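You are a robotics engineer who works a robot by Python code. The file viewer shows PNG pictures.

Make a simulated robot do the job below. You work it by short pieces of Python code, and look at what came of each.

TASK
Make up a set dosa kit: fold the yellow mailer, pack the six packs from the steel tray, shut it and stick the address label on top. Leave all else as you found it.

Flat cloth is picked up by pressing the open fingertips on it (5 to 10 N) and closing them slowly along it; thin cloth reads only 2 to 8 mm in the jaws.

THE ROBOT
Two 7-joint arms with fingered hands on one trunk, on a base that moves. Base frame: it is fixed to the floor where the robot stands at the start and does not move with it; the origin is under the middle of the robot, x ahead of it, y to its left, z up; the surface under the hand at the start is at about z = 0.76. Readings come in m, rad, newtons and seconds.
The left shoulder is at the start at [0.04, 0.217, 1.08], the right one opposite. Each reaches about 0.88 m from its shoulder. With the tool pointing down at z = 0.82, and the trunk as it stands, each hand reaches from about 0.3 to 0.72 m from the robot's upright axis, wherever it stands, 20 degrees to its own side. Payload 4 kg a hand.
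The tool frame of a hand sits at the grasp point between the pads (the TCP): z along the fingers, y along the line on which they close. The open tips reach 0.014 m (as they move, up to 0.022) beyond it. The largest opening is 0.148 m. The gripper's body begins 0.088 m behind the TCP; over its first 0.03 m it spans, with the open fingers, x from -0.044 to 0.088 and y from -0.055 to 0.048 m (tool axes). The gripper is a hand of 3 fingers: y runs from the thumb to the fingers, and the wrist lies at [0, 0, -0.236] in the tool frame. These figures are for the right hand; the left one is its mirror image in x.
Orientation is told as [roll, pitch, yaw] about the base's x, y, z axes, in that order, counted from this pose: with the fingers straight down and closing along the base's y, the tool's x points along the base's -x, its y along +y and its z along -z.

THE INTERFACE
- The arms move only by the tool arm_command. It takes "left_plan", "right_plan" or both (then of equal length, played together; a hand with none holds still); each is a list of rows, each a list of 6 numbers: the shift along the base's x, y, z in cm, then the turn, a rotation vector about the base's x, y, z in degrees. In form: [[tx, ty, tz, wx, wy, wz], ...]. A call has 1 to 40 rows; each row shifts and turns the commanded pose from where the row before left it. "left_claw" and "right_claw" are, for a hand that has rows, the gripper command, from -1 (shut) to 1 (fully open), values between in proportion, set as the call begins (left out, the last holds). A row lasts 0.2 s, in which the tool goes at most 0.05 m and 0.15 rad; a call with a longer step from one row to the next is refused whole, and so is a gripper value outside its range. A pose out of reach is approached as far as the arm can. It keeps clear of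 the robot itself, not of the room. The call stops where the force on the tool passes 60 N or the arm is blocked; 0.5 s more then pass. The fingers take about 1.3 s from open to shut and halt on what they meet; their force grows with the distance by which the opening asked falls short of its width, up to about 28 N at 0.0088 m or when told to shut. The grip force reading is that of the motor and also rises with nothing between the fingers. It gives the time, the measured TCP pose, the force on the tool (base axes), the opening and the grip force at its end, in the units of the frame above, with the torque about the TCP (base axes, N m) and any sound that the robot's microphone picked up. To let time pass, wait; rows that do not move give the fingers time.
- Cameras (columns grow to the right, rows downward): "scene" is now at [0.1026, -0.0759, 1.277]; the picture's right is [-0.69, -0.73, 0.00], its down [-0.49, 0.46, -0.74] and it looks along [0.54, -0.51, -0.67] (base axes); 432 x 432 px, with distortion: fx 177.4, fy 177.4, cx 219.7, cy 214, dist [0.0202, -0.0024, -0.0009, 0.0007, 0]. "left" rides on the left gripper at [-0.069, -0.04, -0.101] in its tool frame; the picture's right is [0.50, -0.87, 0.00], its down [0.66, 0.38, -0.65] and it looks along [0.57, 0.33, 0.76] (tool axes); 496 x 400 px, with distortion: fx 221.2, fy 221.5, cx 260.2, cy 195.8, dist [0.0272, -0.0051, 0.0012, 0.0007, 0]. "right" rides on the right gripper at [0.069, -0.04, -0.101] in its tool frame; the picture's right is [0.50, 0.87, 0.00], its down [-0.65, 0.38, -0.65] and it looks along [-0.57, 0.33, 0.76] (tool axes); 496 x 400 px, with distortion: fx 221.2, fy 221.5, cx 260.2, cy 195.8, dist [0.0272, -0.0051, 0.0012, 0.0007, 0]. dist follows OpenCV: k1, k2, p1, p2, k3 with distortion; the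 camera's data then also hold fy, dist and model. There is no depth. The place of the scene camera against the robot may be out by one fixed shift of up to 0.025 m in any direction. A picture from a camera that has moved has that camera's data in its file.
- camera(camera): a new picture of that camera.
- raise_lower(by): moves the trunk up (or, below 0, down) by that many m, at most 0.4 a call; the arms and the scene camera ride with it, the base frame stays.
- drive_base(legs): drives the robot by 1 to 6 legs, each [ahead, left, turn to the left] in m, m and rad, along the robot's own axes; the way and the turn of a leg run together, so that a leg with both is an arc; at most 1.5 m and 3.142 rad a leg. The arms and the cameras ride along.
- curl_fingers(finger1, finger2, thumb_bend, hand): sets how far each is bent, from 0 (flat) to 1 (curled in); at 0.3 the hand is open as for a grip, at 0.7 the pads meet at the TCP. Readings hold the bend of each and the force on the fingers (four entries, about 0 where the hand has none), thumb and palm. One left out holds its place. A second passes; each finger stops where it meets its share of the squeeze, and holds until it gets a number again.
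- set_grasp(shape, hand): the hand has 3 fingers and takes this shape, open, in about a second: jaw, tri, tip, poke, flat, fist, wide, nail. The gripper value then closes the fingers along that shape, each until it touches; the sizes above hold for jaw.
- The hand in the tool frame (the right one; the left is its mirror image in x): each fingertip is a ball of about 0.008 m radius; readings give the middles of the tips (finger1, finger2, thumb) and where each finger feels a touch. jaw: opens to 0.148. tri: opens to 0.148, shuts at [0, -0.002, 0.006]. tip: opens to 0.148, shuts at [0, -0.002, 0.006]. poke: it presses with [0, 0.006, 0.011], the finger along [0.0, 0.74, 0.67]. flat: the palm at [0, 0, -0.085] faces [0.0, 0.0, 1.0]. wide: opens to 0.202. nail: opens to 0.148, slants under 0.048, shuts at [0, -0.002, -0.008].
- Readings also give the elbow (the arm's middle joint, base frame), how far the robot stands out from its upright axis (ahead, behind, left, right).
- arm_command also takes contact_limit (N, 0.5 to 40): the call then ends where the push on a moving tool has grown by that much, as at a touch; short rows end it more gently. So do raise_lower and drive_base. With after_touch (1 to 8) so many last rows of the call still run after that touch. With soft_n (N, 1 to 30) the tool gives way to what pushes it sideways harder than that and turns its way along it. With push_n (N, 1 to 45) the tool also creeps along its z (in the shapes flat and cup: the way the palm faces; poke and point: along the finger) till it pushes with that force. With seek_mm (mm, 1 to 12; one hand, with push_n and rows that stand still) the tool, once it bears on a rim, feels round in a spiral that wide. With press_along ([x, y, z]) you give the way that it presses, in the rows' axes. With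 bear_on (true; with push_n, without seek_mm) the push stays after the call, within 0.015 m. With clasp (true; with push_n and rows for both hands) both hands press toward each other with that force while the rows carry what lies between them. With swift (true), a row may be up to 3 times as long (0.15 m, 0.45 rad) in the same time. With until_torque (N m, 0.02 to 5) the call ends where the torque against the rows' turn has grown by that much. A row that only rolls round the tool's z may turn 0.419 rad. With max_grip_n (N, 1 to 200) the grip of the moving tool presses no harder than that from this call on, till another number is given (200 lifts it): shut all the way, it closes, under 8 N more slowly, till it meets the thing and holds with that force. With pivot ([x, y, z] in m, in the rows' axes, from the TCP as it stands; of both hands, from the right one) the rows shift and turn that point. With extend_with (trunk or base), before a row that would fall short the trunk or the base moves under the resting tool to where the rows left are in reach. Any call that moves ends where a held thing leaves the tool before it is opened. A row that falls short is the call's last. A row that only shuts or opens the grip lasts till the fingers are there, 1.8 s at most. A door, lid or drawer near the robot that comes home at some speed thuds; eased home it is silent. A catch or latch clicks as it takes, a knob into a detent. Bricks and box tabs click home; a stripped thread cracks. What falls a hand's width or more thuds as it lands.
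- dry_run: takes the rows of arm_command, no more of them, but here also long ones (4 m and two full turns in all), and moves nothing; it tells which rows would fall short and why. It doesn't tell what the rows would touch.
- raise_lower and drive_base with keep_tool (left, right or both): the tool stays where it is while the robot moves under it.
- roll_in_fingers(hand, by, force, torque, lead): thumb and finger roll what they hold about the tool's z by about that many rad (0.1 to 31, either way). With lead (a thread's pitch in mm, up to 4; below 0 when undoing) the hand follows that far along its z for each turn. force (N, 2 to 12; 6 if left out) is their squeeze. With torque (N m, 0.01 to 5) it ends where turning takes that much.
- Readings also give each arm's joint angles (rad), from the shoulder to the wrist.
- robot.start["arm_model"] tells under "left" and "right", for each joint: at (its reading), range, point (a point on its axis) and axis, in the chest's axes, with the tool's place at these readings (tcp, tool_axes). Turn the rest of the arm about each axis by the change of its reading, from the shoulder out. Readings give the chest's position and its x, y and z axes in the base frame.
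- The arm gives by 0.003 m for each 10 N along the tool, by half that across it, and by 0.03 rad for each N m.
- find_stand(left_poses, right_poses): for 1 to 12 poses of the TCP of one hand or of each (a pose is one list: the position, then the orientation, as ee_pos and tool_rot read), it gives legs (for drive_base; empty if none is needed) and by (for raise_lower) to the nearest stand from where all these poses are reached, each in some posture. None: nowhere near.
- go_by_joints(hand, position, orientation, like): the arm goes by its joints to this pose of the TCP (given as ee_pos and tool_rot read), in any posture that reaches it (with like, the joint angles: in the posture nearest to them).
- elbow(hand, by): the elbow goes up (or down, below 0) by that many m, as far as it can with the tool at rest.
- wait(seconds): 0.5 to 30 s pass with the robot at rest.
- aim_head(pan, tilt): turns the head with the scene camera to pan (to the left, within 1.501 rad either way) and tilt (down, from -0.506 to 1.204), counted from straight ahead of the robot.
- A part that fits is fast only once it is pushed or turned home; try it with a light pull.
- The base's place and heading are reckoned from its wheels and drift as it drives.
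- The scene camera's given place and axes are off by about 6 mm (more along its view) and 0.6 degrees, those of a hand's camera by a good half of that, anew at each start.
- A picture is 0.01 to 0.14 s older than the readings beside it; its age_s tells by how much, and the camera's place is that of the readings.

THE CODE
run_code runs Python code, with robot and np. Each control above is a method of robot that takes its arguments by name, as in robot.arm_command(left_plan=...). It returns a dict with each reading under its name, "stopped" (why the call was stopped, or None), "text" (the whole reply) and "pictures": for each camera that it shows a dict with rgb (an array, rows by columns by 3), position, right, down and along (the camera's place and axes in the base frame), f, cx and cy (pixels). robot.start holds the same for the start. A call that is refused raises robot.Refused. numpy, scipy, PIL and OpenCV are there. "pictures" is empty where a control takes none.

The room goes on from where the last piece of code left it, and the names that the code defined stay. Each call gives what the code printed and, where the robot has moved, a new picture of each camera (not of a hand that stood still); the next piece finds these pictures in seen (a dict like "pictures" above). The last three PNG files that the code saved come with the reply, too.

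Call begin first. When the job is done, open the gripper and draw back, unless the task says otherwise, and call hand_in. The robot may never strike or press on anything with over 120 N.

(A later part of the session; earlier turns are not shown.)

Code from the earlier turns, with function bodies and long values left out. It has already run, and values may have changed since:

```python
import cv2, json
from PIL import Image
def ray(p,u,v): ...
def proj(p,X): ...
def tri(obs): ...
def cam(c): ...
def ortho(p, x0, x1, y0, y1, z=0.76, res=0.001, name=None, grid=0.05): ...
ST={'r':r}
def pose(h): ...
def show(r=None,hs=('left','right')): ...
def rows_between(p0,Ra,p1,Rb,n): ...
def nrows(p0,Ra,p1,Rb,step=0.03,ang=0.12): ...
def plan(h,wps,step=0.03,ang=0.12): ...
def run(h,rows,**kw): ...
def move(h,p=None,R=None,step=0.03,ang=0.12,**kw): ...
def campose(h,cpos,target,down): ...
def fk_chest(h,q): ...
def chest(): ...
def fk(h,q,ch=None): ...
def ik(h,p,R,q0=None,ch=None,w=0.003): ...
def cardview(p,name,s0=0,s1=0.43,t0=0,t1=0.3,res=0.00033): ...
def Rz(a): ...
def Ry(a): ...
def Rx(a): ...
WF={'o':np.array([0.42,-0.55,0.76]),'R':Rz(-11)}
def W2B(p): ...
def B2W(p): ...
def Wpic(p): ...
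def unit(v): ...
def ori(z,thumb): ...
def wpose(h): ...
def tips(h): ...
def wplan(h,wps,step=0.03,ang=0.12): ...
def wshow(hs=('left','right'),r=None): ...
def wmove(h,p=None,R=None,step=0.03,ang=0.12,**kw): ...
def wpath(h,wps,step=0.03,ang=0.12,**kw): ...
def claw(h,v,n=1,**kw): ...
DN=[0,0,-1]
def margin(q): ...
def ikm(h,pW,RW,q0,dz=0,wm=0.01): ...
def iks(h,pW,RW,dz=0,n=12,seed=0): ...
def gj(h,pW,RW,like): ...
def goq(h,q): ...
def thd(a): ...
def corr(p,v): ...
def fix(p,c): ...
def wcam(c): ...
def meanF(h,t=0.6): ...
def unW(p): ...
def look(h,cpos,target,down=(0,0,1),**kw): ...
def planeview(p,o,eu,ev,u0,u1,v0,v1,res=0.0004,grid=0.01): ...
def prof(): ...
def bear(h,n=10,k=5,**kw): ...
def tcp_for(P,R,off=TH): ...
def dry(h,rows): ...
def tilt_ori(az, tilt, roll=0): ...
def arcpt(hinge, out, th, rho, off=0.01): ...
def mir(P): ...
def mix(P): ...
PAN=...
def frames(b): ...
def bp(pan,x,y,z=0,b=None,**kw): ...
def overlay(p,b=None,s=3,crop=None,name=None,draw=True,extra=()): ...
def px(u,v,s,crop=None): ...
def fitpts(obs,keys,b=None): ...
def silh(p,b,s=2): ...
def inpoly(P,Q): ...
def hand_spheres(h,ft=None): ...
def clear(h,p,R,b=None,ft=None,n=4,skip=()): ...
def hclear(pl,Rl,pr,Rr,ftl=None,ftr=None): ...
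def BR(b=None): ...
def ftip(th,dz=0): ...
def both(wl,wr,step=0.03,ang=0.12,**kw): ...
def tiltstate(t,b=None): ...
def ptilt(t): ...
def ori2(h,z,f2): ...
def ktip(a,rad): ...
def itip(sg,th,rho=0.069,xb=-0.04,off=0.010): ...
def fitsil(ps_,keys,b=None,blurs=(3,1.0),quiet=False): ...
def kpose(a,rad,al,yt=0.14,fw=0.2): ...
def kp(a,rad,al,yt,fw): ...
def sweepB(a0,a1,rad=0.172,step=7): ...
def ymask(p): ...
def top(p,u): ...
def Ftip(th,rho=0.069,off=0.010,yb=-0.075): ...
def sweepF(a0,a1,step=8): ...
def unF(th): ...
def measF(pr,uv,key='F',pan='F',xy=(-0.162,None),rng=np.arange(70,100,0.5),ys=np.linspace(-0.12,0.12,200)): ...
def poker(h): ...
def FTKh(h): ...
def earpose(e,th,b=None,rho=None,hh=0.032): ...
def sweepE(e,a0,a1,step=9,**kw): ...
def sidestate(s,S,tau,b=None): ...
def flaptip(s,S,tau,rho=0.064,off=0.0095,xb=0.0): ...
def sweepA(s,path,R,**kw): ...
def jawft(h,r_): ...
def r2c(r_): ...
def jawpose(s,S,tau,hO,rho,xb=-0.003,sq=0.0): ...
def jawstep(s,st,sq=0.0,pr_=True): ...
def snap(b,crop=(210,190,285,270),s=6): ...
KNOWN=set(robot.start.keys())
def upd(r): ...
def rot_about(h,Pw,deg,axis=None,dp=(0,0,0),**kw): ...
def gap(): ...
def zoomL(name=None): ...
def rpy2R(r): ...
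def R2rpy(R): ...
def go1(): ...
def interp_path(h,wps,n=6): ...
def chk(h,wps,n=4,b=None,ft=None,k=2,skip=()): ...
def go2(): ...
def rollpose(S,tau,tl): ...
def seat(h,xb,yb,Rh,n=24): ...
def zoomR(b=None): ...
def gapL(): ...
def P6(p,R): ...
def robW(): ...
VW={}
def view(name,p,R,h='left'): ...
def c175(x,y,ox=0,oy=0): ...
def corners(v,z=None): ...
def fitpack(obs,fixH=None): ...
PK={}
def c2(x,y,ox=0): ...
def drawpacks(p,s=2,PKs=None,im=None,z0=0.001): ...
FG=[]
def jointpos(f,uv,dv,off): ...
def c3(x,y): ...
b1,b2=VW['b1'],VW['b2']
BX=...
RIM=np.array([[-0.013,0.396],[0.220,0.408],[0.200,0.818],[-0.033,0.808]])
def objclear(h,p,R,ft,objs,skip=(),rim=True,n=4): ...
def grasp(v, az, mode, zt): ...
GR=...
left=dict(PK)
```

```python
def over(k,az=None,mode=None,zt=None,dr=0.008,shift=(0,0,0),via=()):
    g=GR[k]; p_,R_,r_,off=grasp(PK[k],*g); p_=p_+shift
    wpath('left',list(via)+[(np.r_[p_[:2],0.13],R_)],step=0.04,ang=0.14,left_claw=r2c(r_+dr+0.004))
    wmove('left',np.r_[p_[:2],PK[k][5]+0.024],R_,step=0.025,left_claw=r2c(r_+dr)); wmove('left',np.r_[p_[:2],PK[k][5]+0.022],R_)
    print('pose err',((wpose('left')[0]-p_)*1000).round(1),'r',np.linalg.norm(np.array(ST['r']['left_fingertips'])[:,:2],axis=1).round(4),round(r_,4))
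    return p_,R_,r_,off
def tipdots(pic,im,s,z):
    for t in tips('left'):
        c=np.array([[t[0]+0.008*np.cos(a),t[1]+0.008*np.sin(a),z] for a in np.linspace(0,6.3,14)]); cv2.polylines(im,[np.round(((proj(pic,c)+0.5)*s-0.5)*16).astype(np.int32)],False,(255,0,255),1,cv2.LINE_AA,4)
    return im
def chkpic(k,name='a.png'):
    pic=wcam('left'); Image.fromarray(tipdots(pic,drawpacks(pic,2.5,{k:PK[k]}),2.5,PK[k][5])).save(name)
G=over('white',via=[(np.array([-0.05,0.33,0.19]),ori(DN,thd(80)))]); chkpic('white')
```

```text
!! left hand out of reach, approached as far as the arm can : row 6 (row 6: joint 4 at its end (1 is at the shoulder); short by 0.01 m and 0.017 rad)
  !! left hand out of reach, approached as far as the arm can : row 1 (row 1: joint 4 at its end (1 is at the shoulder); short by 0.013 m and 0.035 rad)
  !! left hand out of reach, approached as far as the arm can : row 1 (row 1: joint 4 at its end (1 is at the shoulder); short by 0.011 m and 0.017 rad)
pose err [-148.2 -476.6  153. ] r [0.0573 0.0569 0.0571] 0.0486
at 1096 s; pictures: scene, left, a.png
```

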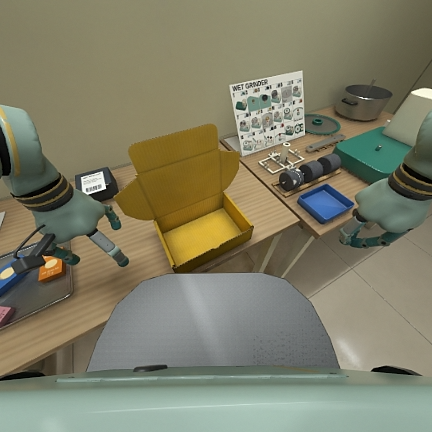

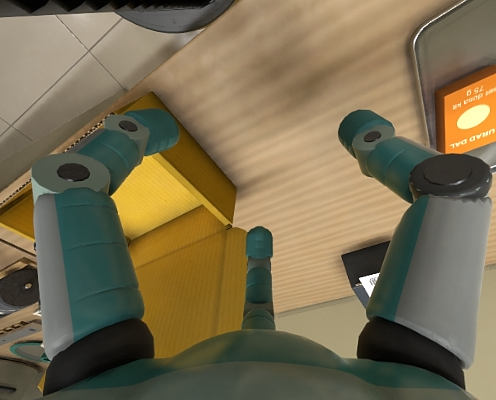

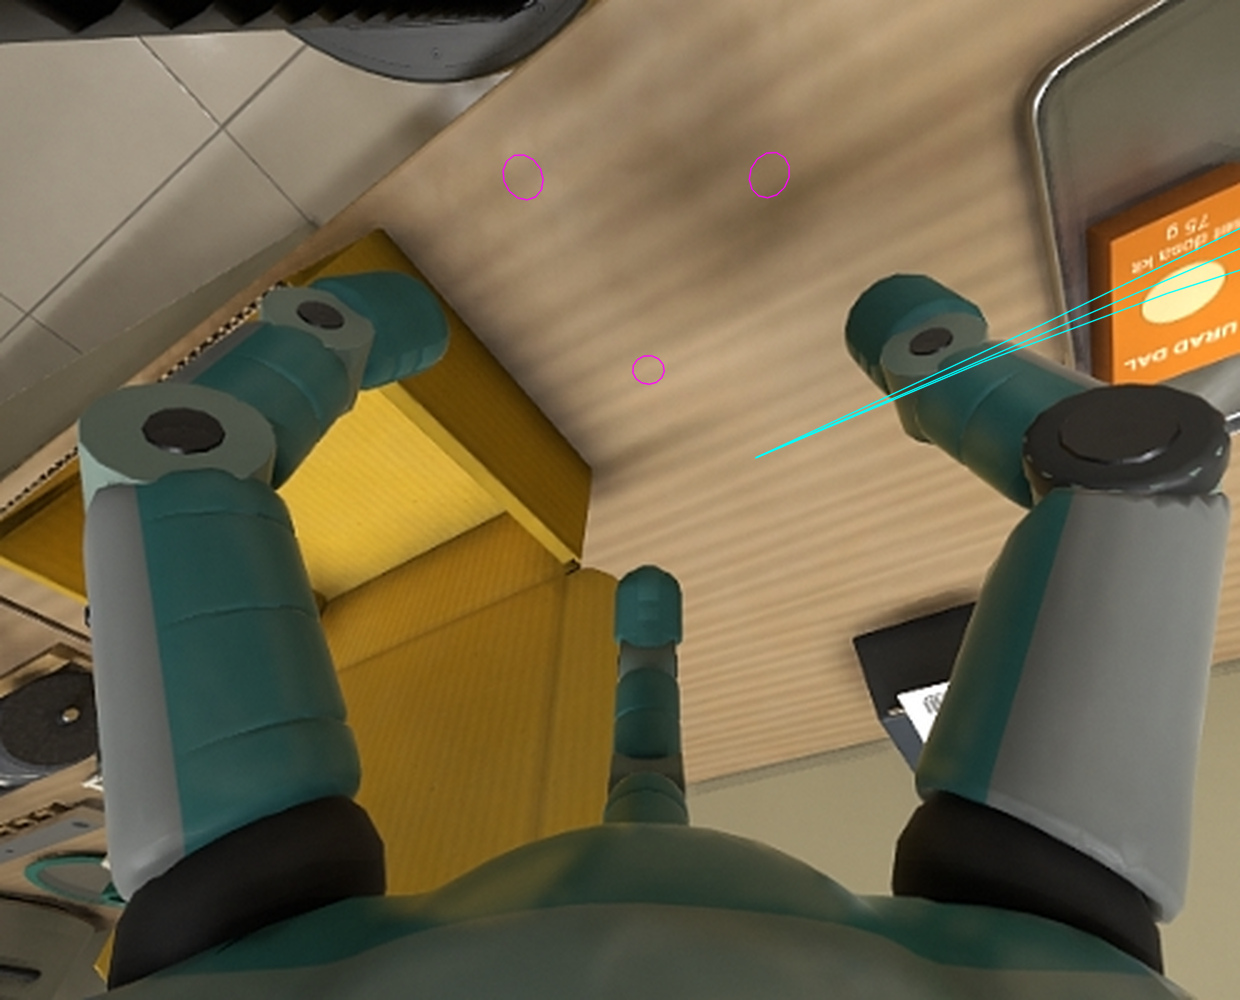

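```python
class Short(Exception): pass
def run(h,rows,**kw):
    for i in range(0,len(rows),40):
        r=upd(robot.arm_command(**{h+'_plan':rows[i:i+40]},**kw))
        if any('out of reach' in k for k in r): raise Short('fell short')
        if r['stopped']: break
    return r
VIA=[np.array([-0.018,0.14,0.20]),np.array([0.0,0.24,0.245]),np.array([0.055,0.36,0.22])]
R90=ori(DN,thd(92))
p_,R_,r_,off=grasp(PK['white'],*GR['white'])
print(B2W(fk('left',np.array(ST['r']['left_joint angles']))[2])[:2].round(3))
for a,c in zip([np.array([-0.012,0.03,0.14])]+VIA[:-1],VIA):
    for t in (0.33,0.66,1): print(clear('left',a+(c-a)*t,R90,ft=jawft('left',0.057),n=2),end=' | ')
print()
dry('left',wplan('left',[(VIA[1],R90),(VIA[2],R90),(np.r_[p_[:2],0.13],R_),(p_,R_)],step=0.045,ang=0.14))
dry('left',wplan('left',[(VIA[1],R90),(VIA[2],R90),(VIA[1],R90),(VIA[0],R90),(np.array([-0.008,-0.065,0.14]),R90),(np.array([-0.008,-0.065,0.025]),R90)],step=0.045,ang=0.14))
```

```text
[[-0.313  0.273  0.344]
 [-0.282  0.336  0.344]]
f2p-lid:33 f2m-lid:35 | f2p-lid:36 f2m-lid:38 | f2p-T:40 f2p-lid:40 | f2m-wL:34 f2T-wL:35 | f2T-wL:25 f2m-wL:25 | f2T-wL:33 f2m-wL:36 | f2T-wL:56 f2m-wL:57 | f2m-wL:93 f2T-wL:94 | f2m-wL:136 f2T-wL:137 | 
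17 every row is in reach
19 every row is in reach
at 1096 s; pictures: scene
```

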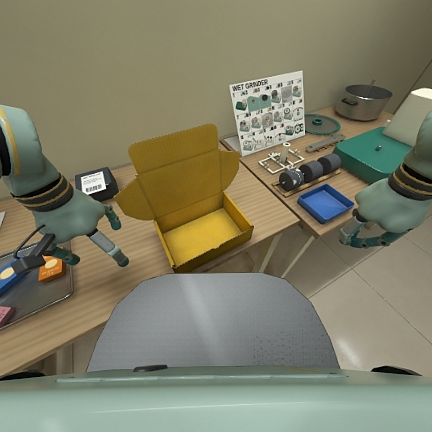

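```python
G=over('white',via=[(VIA[1],R90),(VIA[2],R90)]); chkpic('white'); wshow(('left',)); print('elbow',B2W(np.array(ST['r']['left_elbow'])).round(3))
```

```text
pose err [ 0.8  0.  26.6] r [0.0566 0.0571 0.0567] 0.0486
left W [109.8 711.7  50.6] z [ 0.  0. -1.] th [ 0.92  0.4  -0.  ] F [-0.3  0.3  0.6] w 0.0967 ff [0.0, 0.0, 0.1, 0.0, 0.1] q [1.86, 1.82, -1.96, 1.33, 2.06, -1.73, -2.2]
   left joints allow a turn about the tool's z of : [0.873, -5.236]
elbow [-0.167  0.682  0.328]
at 1103 s; pictures: scene, left, a.png
```

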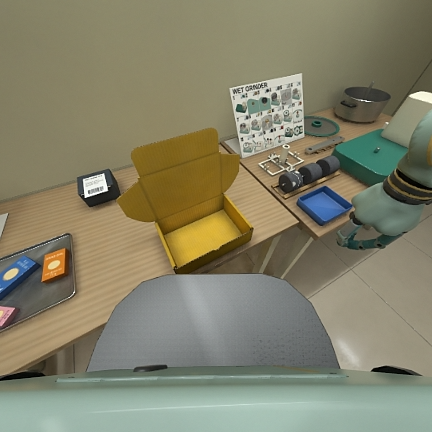

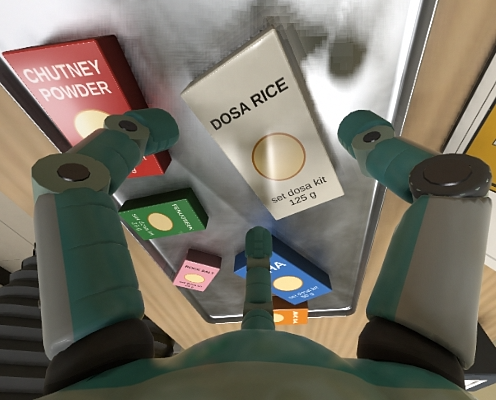

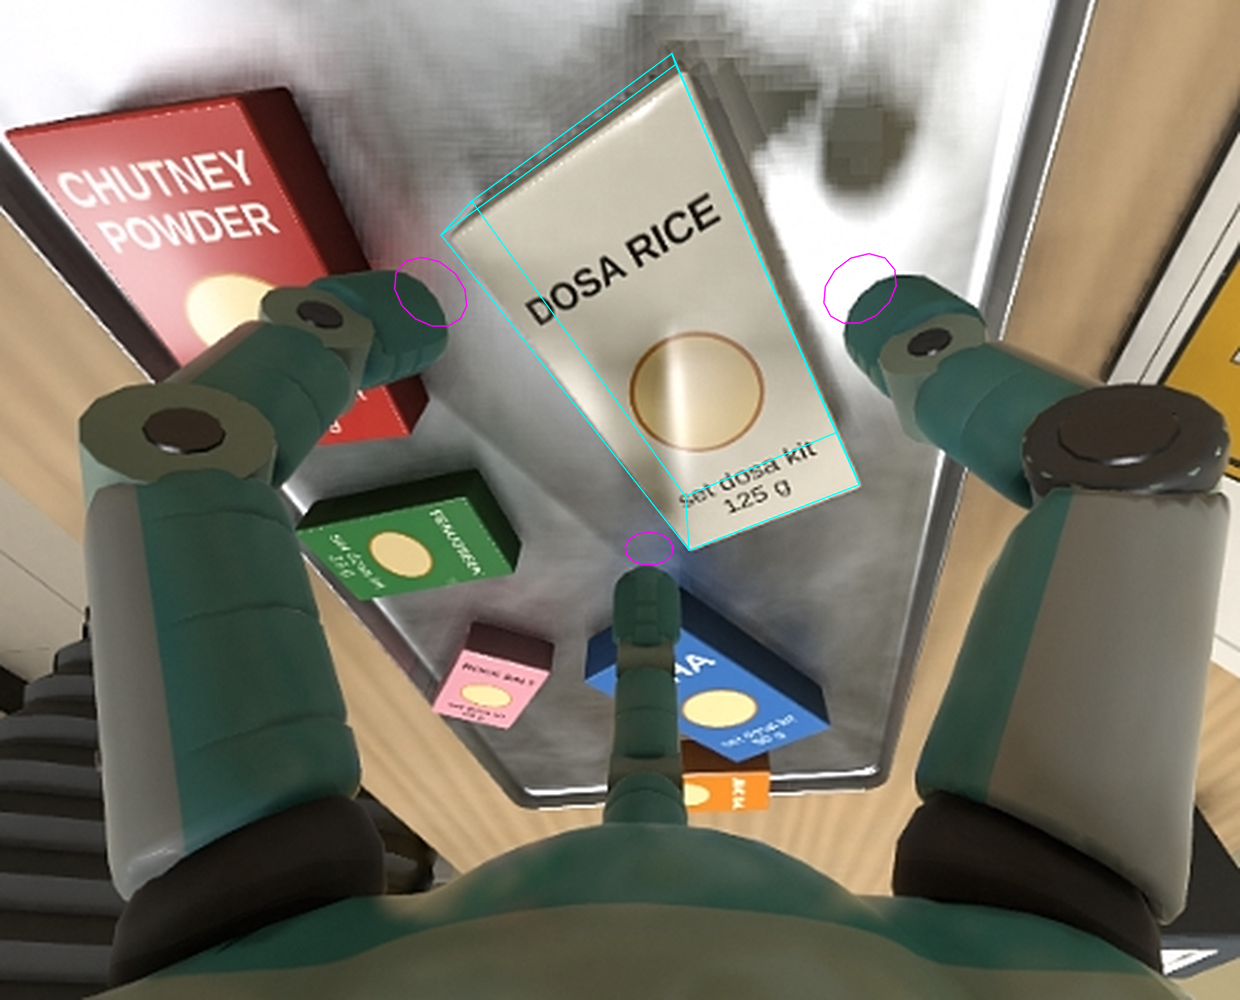

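```python
def take(G,g=8,lift=0.03):
    p_,R_,r_,off=G
    r=wmove('left',p_,R_,step=0.006,contact_limit=3)
    if r['stopped']: print('touch at',(wpose('left')[0]*1000).round(1)); return False
    claw('left',-1,n=3,max_grip_n=g); upd(robot.wait(seconds=0.5))
    print('closed r',np.linalg.norm(np.array(ST['r']['left_fingertips'])[:,:2],axis=1).round(4),'ff',ST['r']['left_finger forces'],'F',(WF['R'].T@np.array(ST['r']['left_mean force'])).round(1))
    wmove('left',wpose('left')[0]+[0,0,lift],None,step=0.008); F=meanF('left',0.8)
    print('lifted r',np.linalg.norm(np.array(ST['r']['left_fingertips'])[:,:2],axis=1).round(4),'ff',ST['r']['left_finger forces'],'F',F.round(2)); return True
def inhand(k,G):
    # the pack where it should be in the hand
    p_,R_,r_,off=G; p,R=wpose('left'); v=PK[k].copy(); c=p+R@(R_.T@(np.r_[v[:2],v[5]]-p_)); a=np.degrees(np.arctan2(*(R@R_.T)[[1,0],0]))
    return np.r_[c[:2],v[2]+a,v[3],v[4],c[2]],c[2]-v[5]+0.001
def handpic(k,G,name='a.png'):
    v,z0=inhand(k,G); Image.fromarray(drawpacks(wcam('left'),2.5,{k:v},z0=z0)).save(name)
take(G); handpic('white',G)
```

```text
closed r [0.0374 0.0365 0.0489] ff [3.6, 5.8, 0.1, 0.1, 9.6, 0.0] F [ 0.1  0.  -0.1]
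lifted r [0.0389 0.0358 0.0509] ff [4.4, 6.9, 0.0, 0.0, 11.3, 0.0] F [-0.17  0.33 -0.93]
at 1109 s; pictures: scene, left, a.png
```

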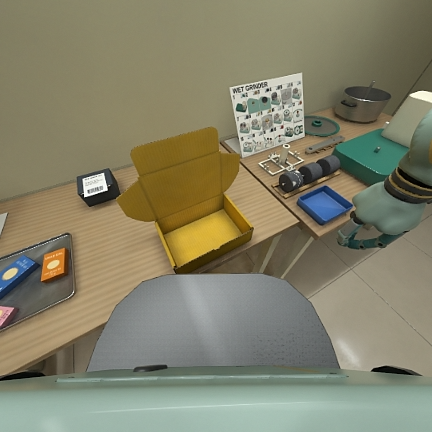

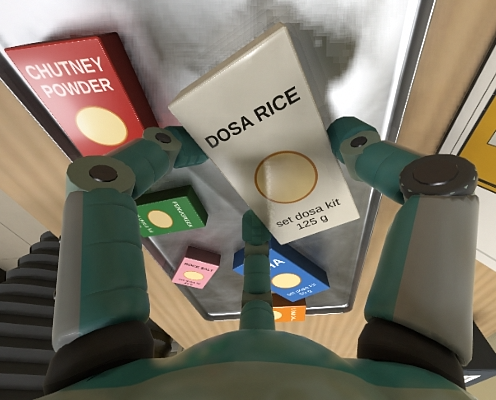

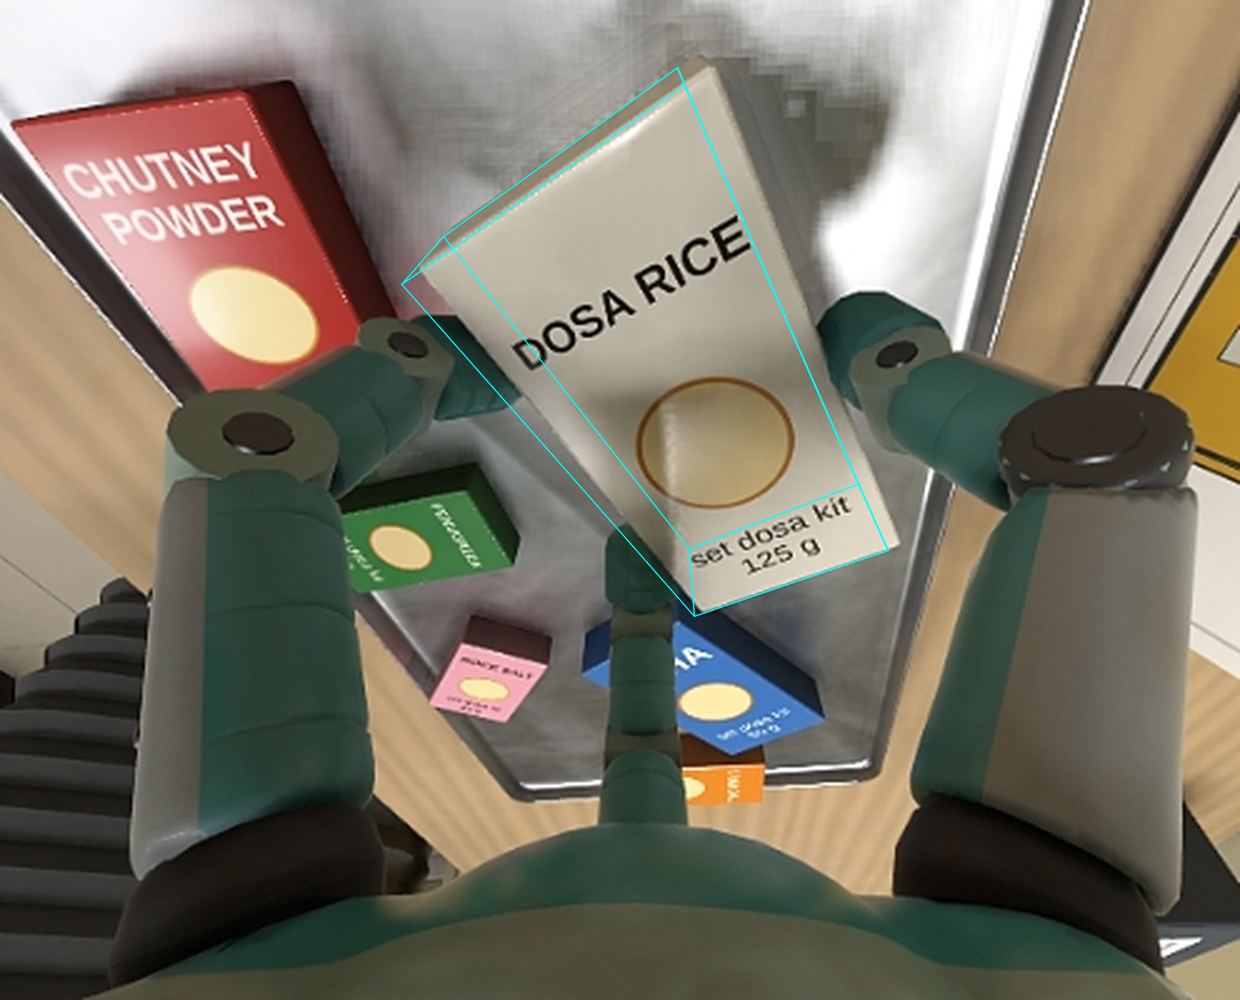

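```python
def carry(k,G,xb,yb,z0,az=90):
    p_,R_,r_,off=G; t=np.array(thd(az+BX['yaw'])); c=bp('base',xb,yb,0); pp=np.r_[c[:2]-off*t[:2],p_[2]-0.001+z0]; Rp=ori(DN,t)
    p,R=wpose('left')
    wpath('left',[(np.r_[p[:2],0.13],R),(VIA[2],Rp),(VIA[1],Rp),(VIA[0],Rp),(np.r_[pp[:2],0.15],Rp),(np.r_[pp[:2],0.125],Rp)],step=0.028,ang=0.1)
    print('ff',ST['r']['left_finger forces'],'clear at place',clear('left',pp,Rp,ft=jawft('left',r_+0.005),skip=('base',)))
    return pp,Rp
def boxpic(k,G,name='a.png'):
    pic=wcam('left'); v,z0=inhand(k,G); Image.fromarray(drawpacks(pic,2.5,{k:v},im=overlay(pic,s=2.5),z0=z0)).save(name)
PL=carry('white',G,0.004,-0.056,0.002); boxpic('white',G)
```

```text
!! the left forearm leant on something, up to 29 N : 
  !! hardest press of base, trunk or arm so far : 31 N
ff [4.4, 6.3, 0.0, 0.0, 10.7, 0.0] clear at place f1p-IR:7 f2p-IR:7 f1p-sR:9 f2p-sR:9
at 1116 s; hardest press of base, trunk or arm so far: 31 N; pictures: scene, left, a.png
```

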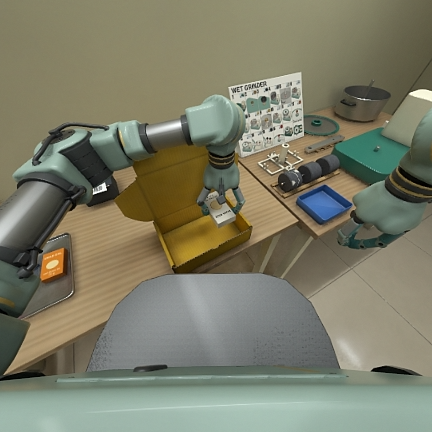

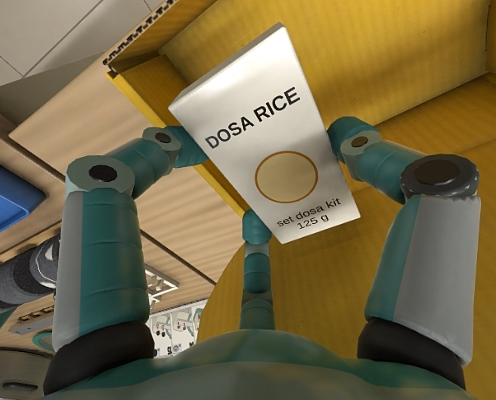

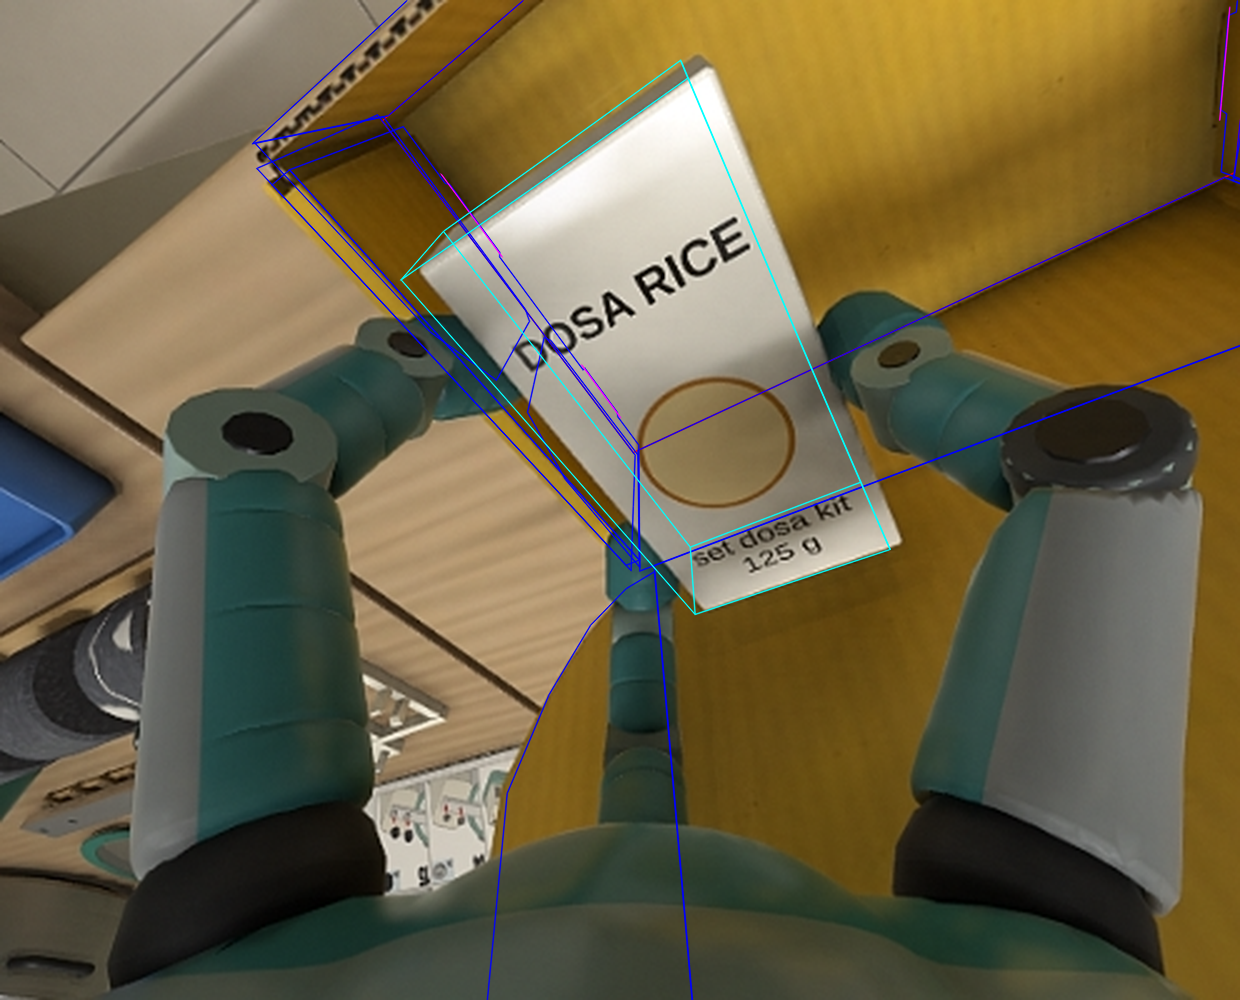

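```python
print(ST['r']['text'])
q=np.array(ST['r']['left_joint angles']); print(B2W(fk('left',q)[2]).round(3))
p0_=wcam('scene')
upd(robot.aim_head(pan=0.9,tilt=0.6)); p1_=wcam('scene')
upd(robot.aim_head(pan=0.3,tilt=0.3)); p2_=wcam('scene')
upd(robot.aim_head(pan=0.3,tilt=0.8))
overlay(p1_,s=3,name='a.png',draw=False); overlay(p2_,s=3,name='b.png',draw=True); overlay(p0_,s=5,crop=(0,70,280,290),name='c.png')
```

```text
time_s: 1116.4
left_ee_pos: [0.3788, -0.618, 0.8915]
left_tool_rot: [0.007, 0.006, 2.976]
left_contact_force: [-0.6, -1.0, -0.8]
left_torque: [-0.03, -0.02, -0.01]
left_grip_width: 0.0719
left_gripper_force: 8.2
left_shape: jaw
left_bend: [0.54, 0.55, 0.47]
left_finger forces: [4.4, 6.3, 0.0, 0.0, 10.7, 0.0]
left_fingertips: [[-0.0336, 0.0189, 0.0055], [0.0299, 0.0191, 0.006], [-0.0004, -0.0509, 0.0053]]
left_touch: [[-0.0328, 0.0134, 0.0045], [0.0301, 0.0138, 0.0065], [-0.0003, -0.0451, 0.0058]]
left_joint angles: [1.496, 0.183, -1.408, 1.663, 2.236, -2.131, 1.136]
left_elbow: [0.5028, -0.3635, 1.0859]
right_ee_pos: [0.0842, -0.741, 0.9425]
right_tool_rot: [-0.003, 0.0, 0.632]
right_contact_force: [-0.5, -1.0, 0.9]
right_torque: [-0.01, 0.01, 0.01]
right_grip_width: 0.0001
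right_gripper_force: 27.7
right_shape: jaw
right_bend: [0.71, 0.71, 0.7]
right_finger forces: [0.0, 0.0, 0.0, 0.1, 0.0, 0.0]
right_fingertips: [[0.0044, 0.0042, 0.0056], [-0.0062, 0.0025, 0.006], [0.0001, -0.0052, 0.0047]]
right_joint angles: [1.894, 1.211, -1.655, 2.447, 2.461, -1.986, -0.977]
right_elbow: [-0.1653, -0.863, 1.1589]
left joints allow a turn about the tool's z of: [4.538, -2.793]
the left forearm leant on something, up to 29 N
trunk travel left (down, up): [-0.283, 0.222]
robot x, y, heading: [0.0251, -0.3144, -0.666]
stands out: [0.537, 0.276, 0.309, 0.614]
chest position: [0.0255, -0.3181, 1.1099]
chest axes: [[0.7853, -0.6191, -0.0013], [0.6191, 0.7853, 0.0033], [-0.001, -0.0034, 1.0]]
head pan, tilt: [0.002, 0.899]
hardest press of base, trunk or arm so far: 31 N
[[-0.317  0.271  0.35 ]
 [-0.285  0.334  0.35 ]
 [-0.18   0.303  0.342]
 [ 0.057  0.203  0.329]
 [ 0.053  0.11   0.341]
 [-0.014 -0.065  0.37 ]
 [-0.014 -0.065  0.315]]
  !! the left forearm leant on something, up to 29 N : 
  !! hardest press of base, trunk or arm so far : 31 N
  !! the left forearm leant on something, up to 21 N : 
  !! hardest press of base, trunk or arm so far : 31 N
  !! the left forearm leant on something, up to 21 N : 
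  !! hardest press of base, trunk or arm so far : 31 N
at 1121 s; hardest press of base, trunk or arm so far: 31 N; pictures: scene, a.png, b.png, c.png
```

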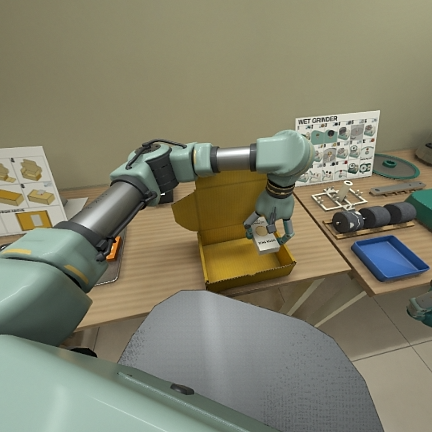

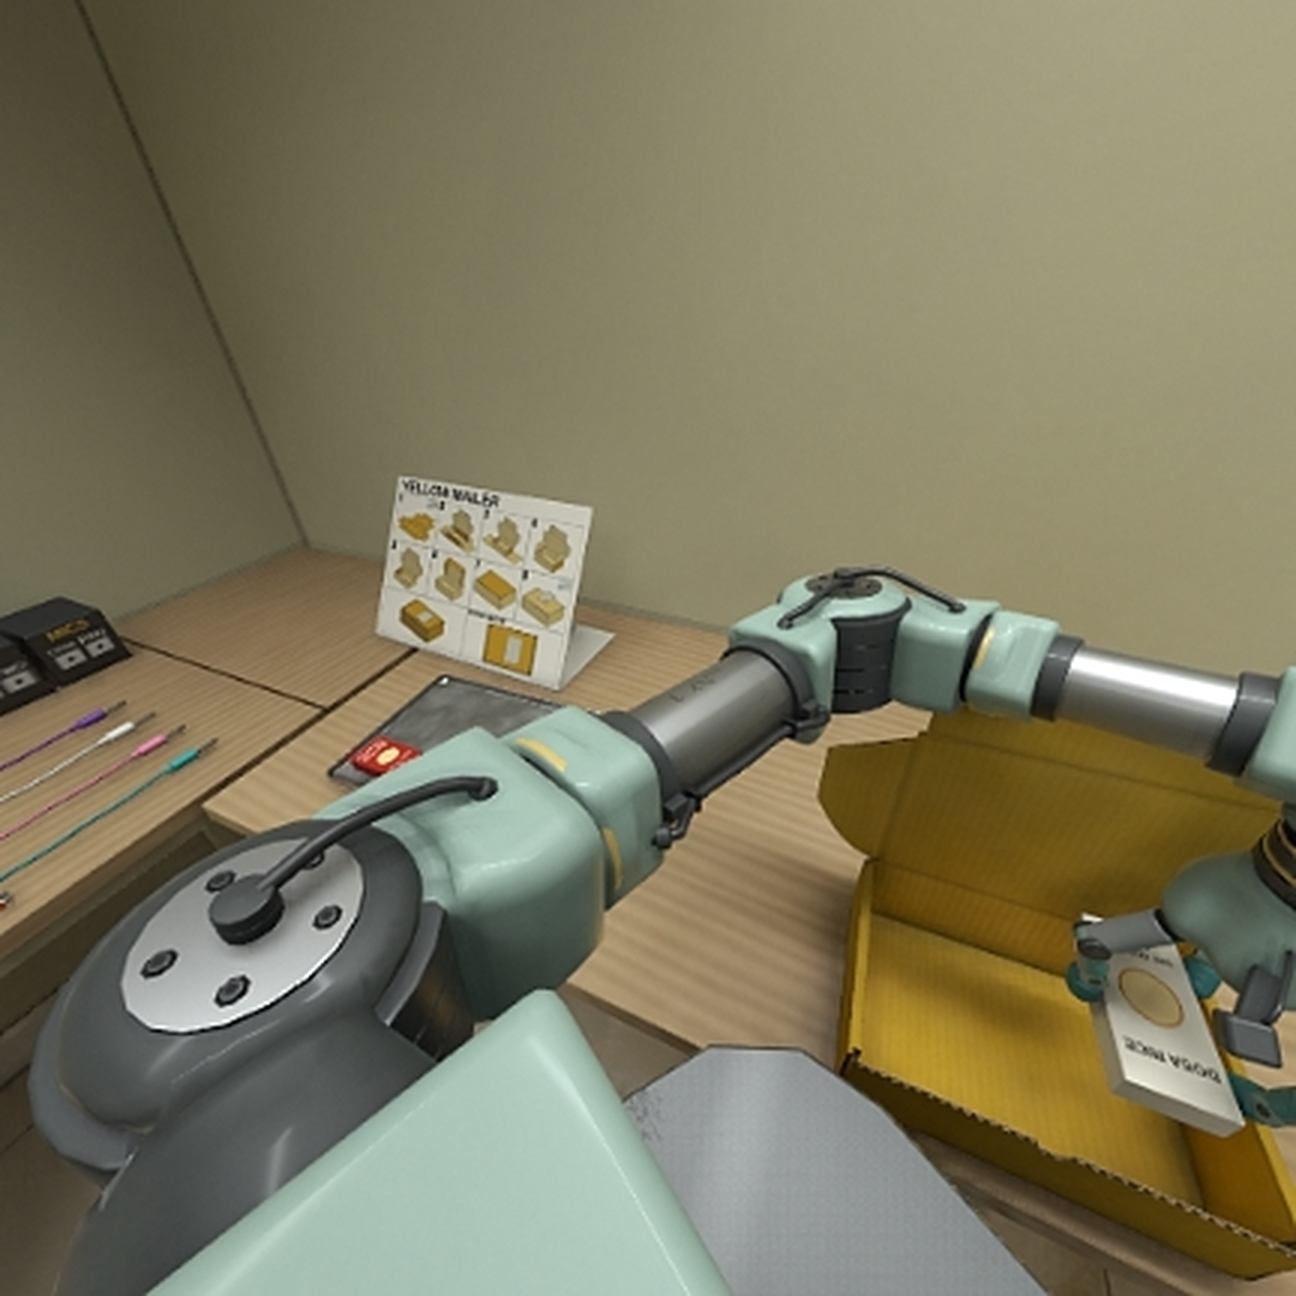

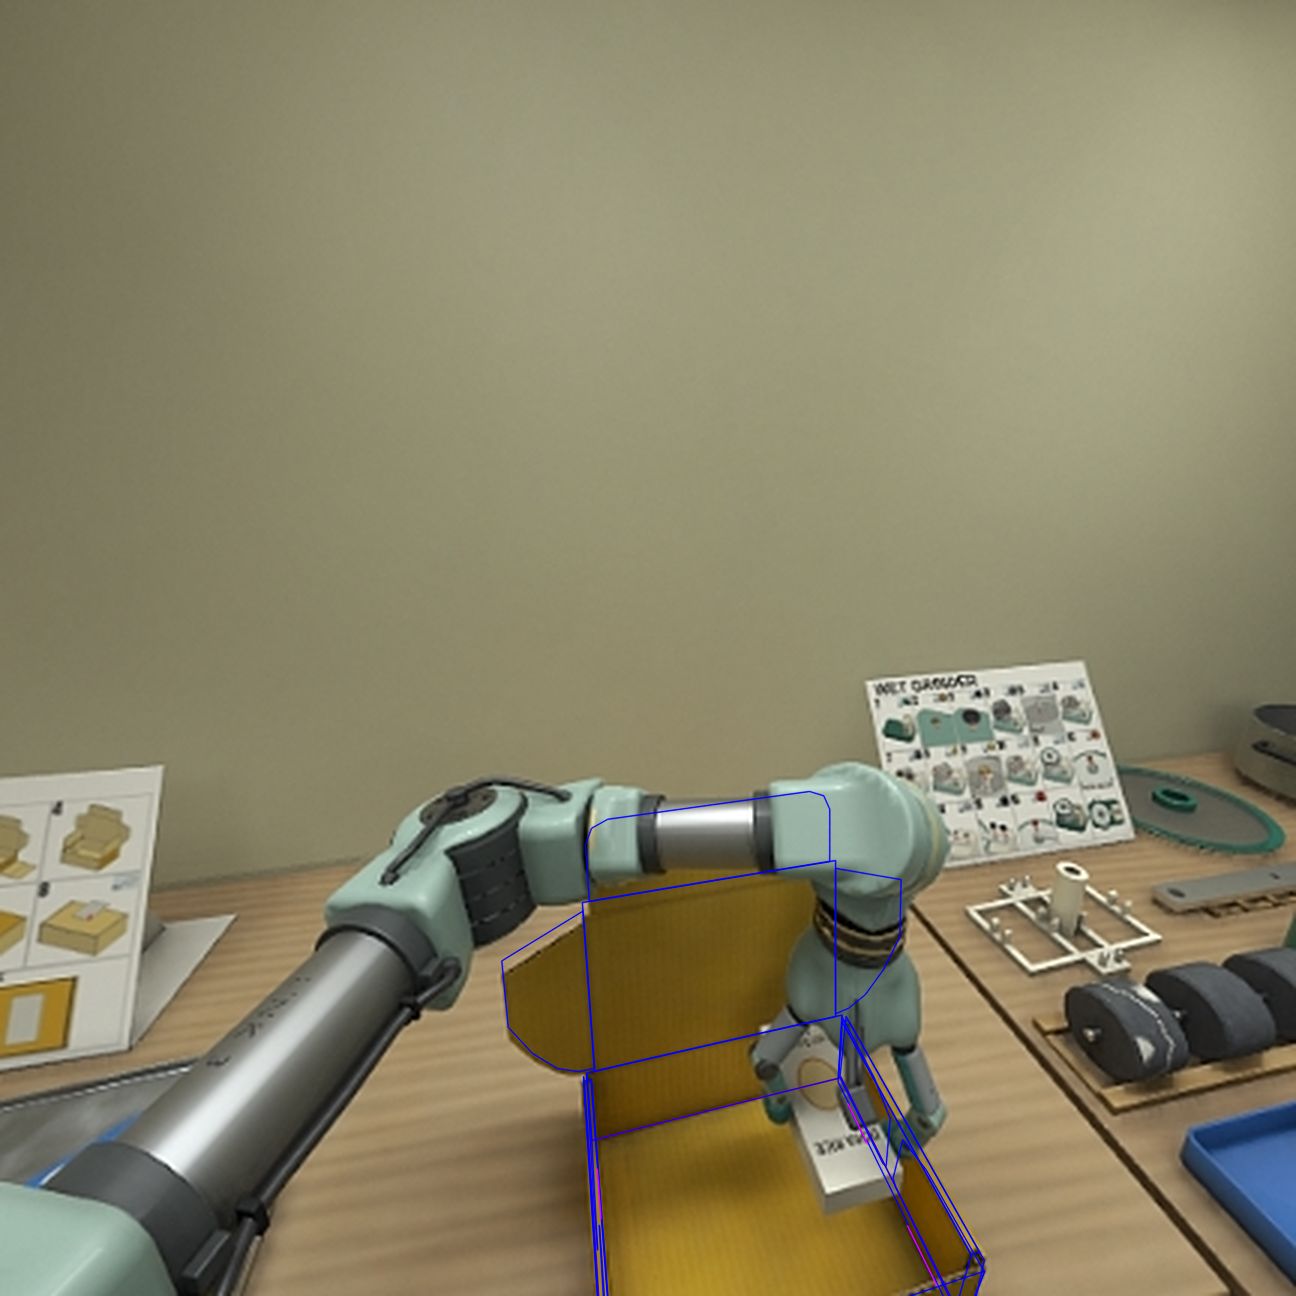

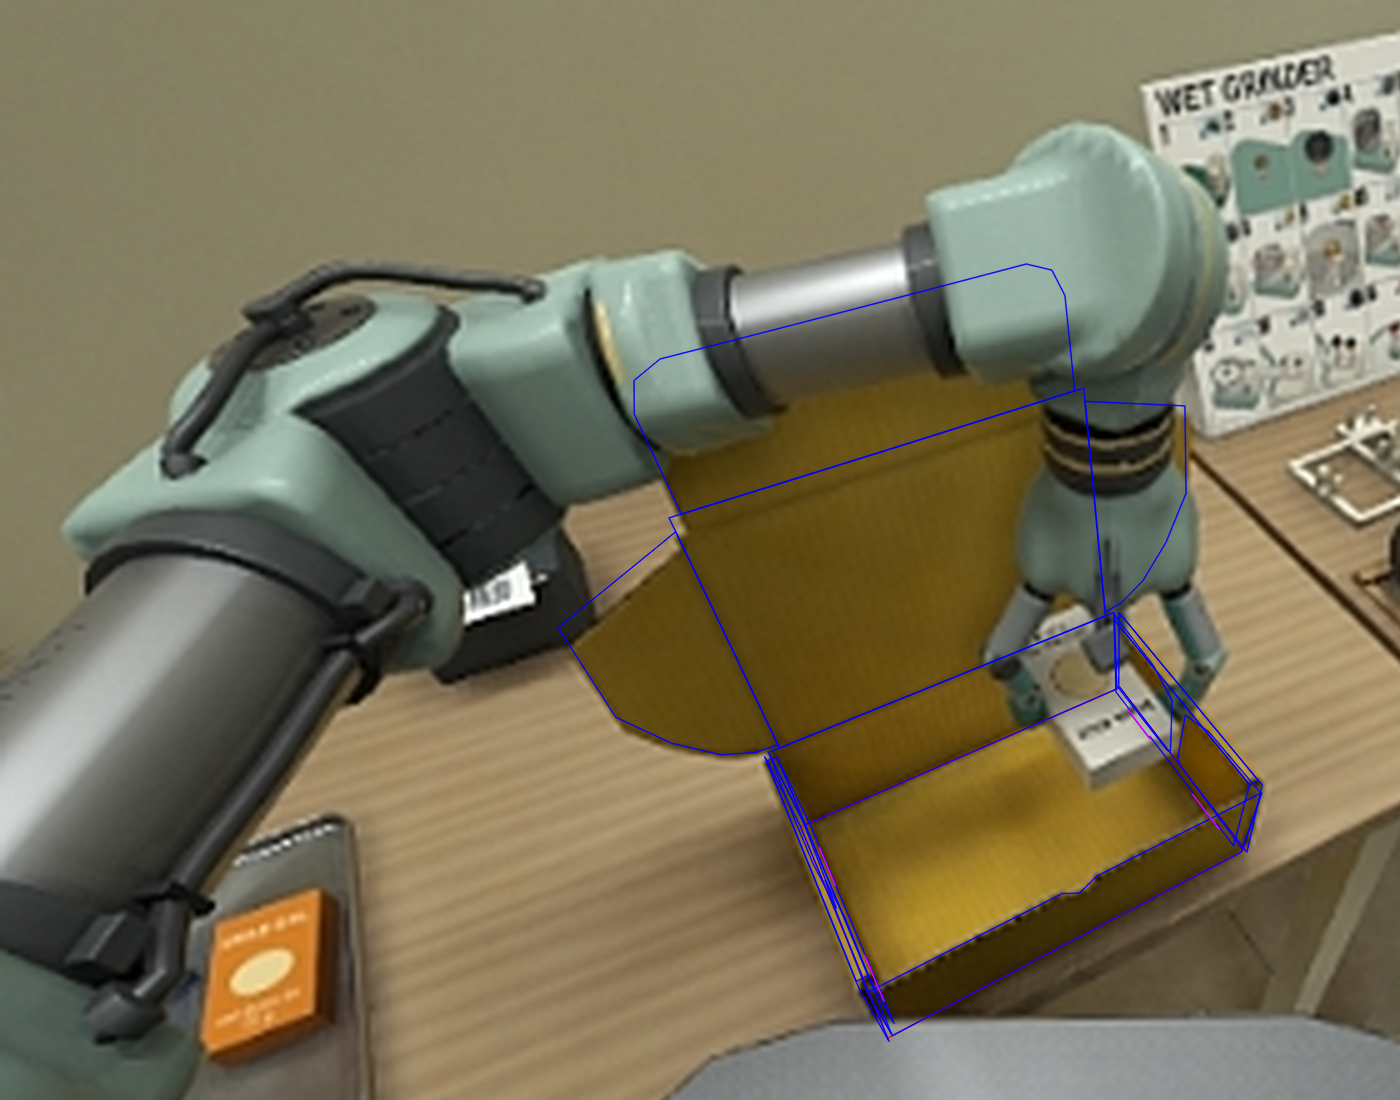

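```python
r=upd(robot.raise_lower(by=0.17)); upd(robot.wait(seconds=0.5)); print([k for k in ST['r'] if 'leant' in k])
KNOWN.add('hardest press of base, trunk or arm so far')
def ptsclear(C,rad,b=None,skip=()):
    T=frames(b or BX); best=(9,None)
    for k,(par,hp,o,poly) in PAN.items():
        if k in skip: continue
        Rk,t=T[k]; L=(C-t)@Rk; P=np.array(poly); ins=inpoly(P,L[:,:2]); dm=np.full(len(L),9.)
        for i in range(len(P)):
            a,c=P[i],P[(i+1)%len(P)]; s_=np.clip((L[:,:2]-a)@(c-a)/((c-a)@(c-a)),0,1); dm=np.minimum(dm,np.linalg.norm(L[:,:2]-a-s_[:,None]*(c-a),axis=1))
        dd=(np.hypot(np.where(ins,0,dm),L[:,2])-rad).min()
        if dd<best[0]: best=(dd,k)
    return round(best[0]*1000),best[1]
def armclear(h,q=None,b=None):
    q=np.array(ST['r'][h+'_joint angles']) if q is None else q; P=B2W(fk(h,q)[2]); C=[];rad=[]
    for i,j,r_ in ((2,3,0.06),(3,4,0.065),(4,5,0.05)):
        for t in np.linspace(0,1,6): C.append(P[i]+(P[j]-P[i])*t); rad.append(r_)
    return ptsclear(np.array(C),np.array(rad),b),P[3].round(3)
wshow(('left',)); print(armclear('left'))
r=upd(robot.elbow(hand='left',by=0.08)); wshow(('left',)); print(armclear('left'))
upd(robot.aim_head(pan=0.35,tilt=0.9)); ps=wcam('scene'); overlay(ps,s=5,crop=(110,100,350,320),name='c.png'); boxpic('white',G)
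```

```text
!! the left forearm leant on something, up to 21 N : 
  !! hardest press of base, trunk or arm so far : 31 N
  !! hardest press of base, trunk or arm so far : 31 N
[]
left W [ -8.5 -68.9 296.2] z [-0.  0. -1.] th [-0.04  1.    0.  ] F [ 0.9 -0.  -1.2] w 0.0719 ff [4.3, 6.4, 0.1, 0.0, 10.7] q [1.48, 0.18, -1.4, 1.67, 2.23, -2.14, 1.15]
   left_mean force : [0.33, -0.31, -1.36]
   left_touch : [[-0.0325, 0.0132, 0.0046], [0.0303, 0.0131, 0.0062], [0.0008, -0.0456, 0.0051]]
   right_mean force : [-0.43, -0.01, 0.17]
   hardest press of base, trunk or arm so far : 31 N
((130, 'T'), array([0.06 , 0.202, 0.491]))
left W [ -8.1 -68.8 297.2] z [-0.  0. -1.] th [-0.04  1.    0.  ] F [ 0.9  0.9 -0.8] w 0.07 ff [3.7, 5.5, 0.0, 0.1, 9.1] q [1.71, 0.18, -1.72, 1.67, 2.22, -1.72, 0.93]
   left_touch : [[-0.0309, 0.0139, 0.0052], [0.0286, 0.015, 0.0053], [0.0004, -0.0431, 0.0055]]
   hardest press of base, trunk or arm so far : 31 N
((187, 'T'), array([0.058, 0.205, 0.57 ]))
at 1127 s; hardest press of base, trunk or arm so far: 31 N; pictures: scene, right, left, c.png, a.png
```

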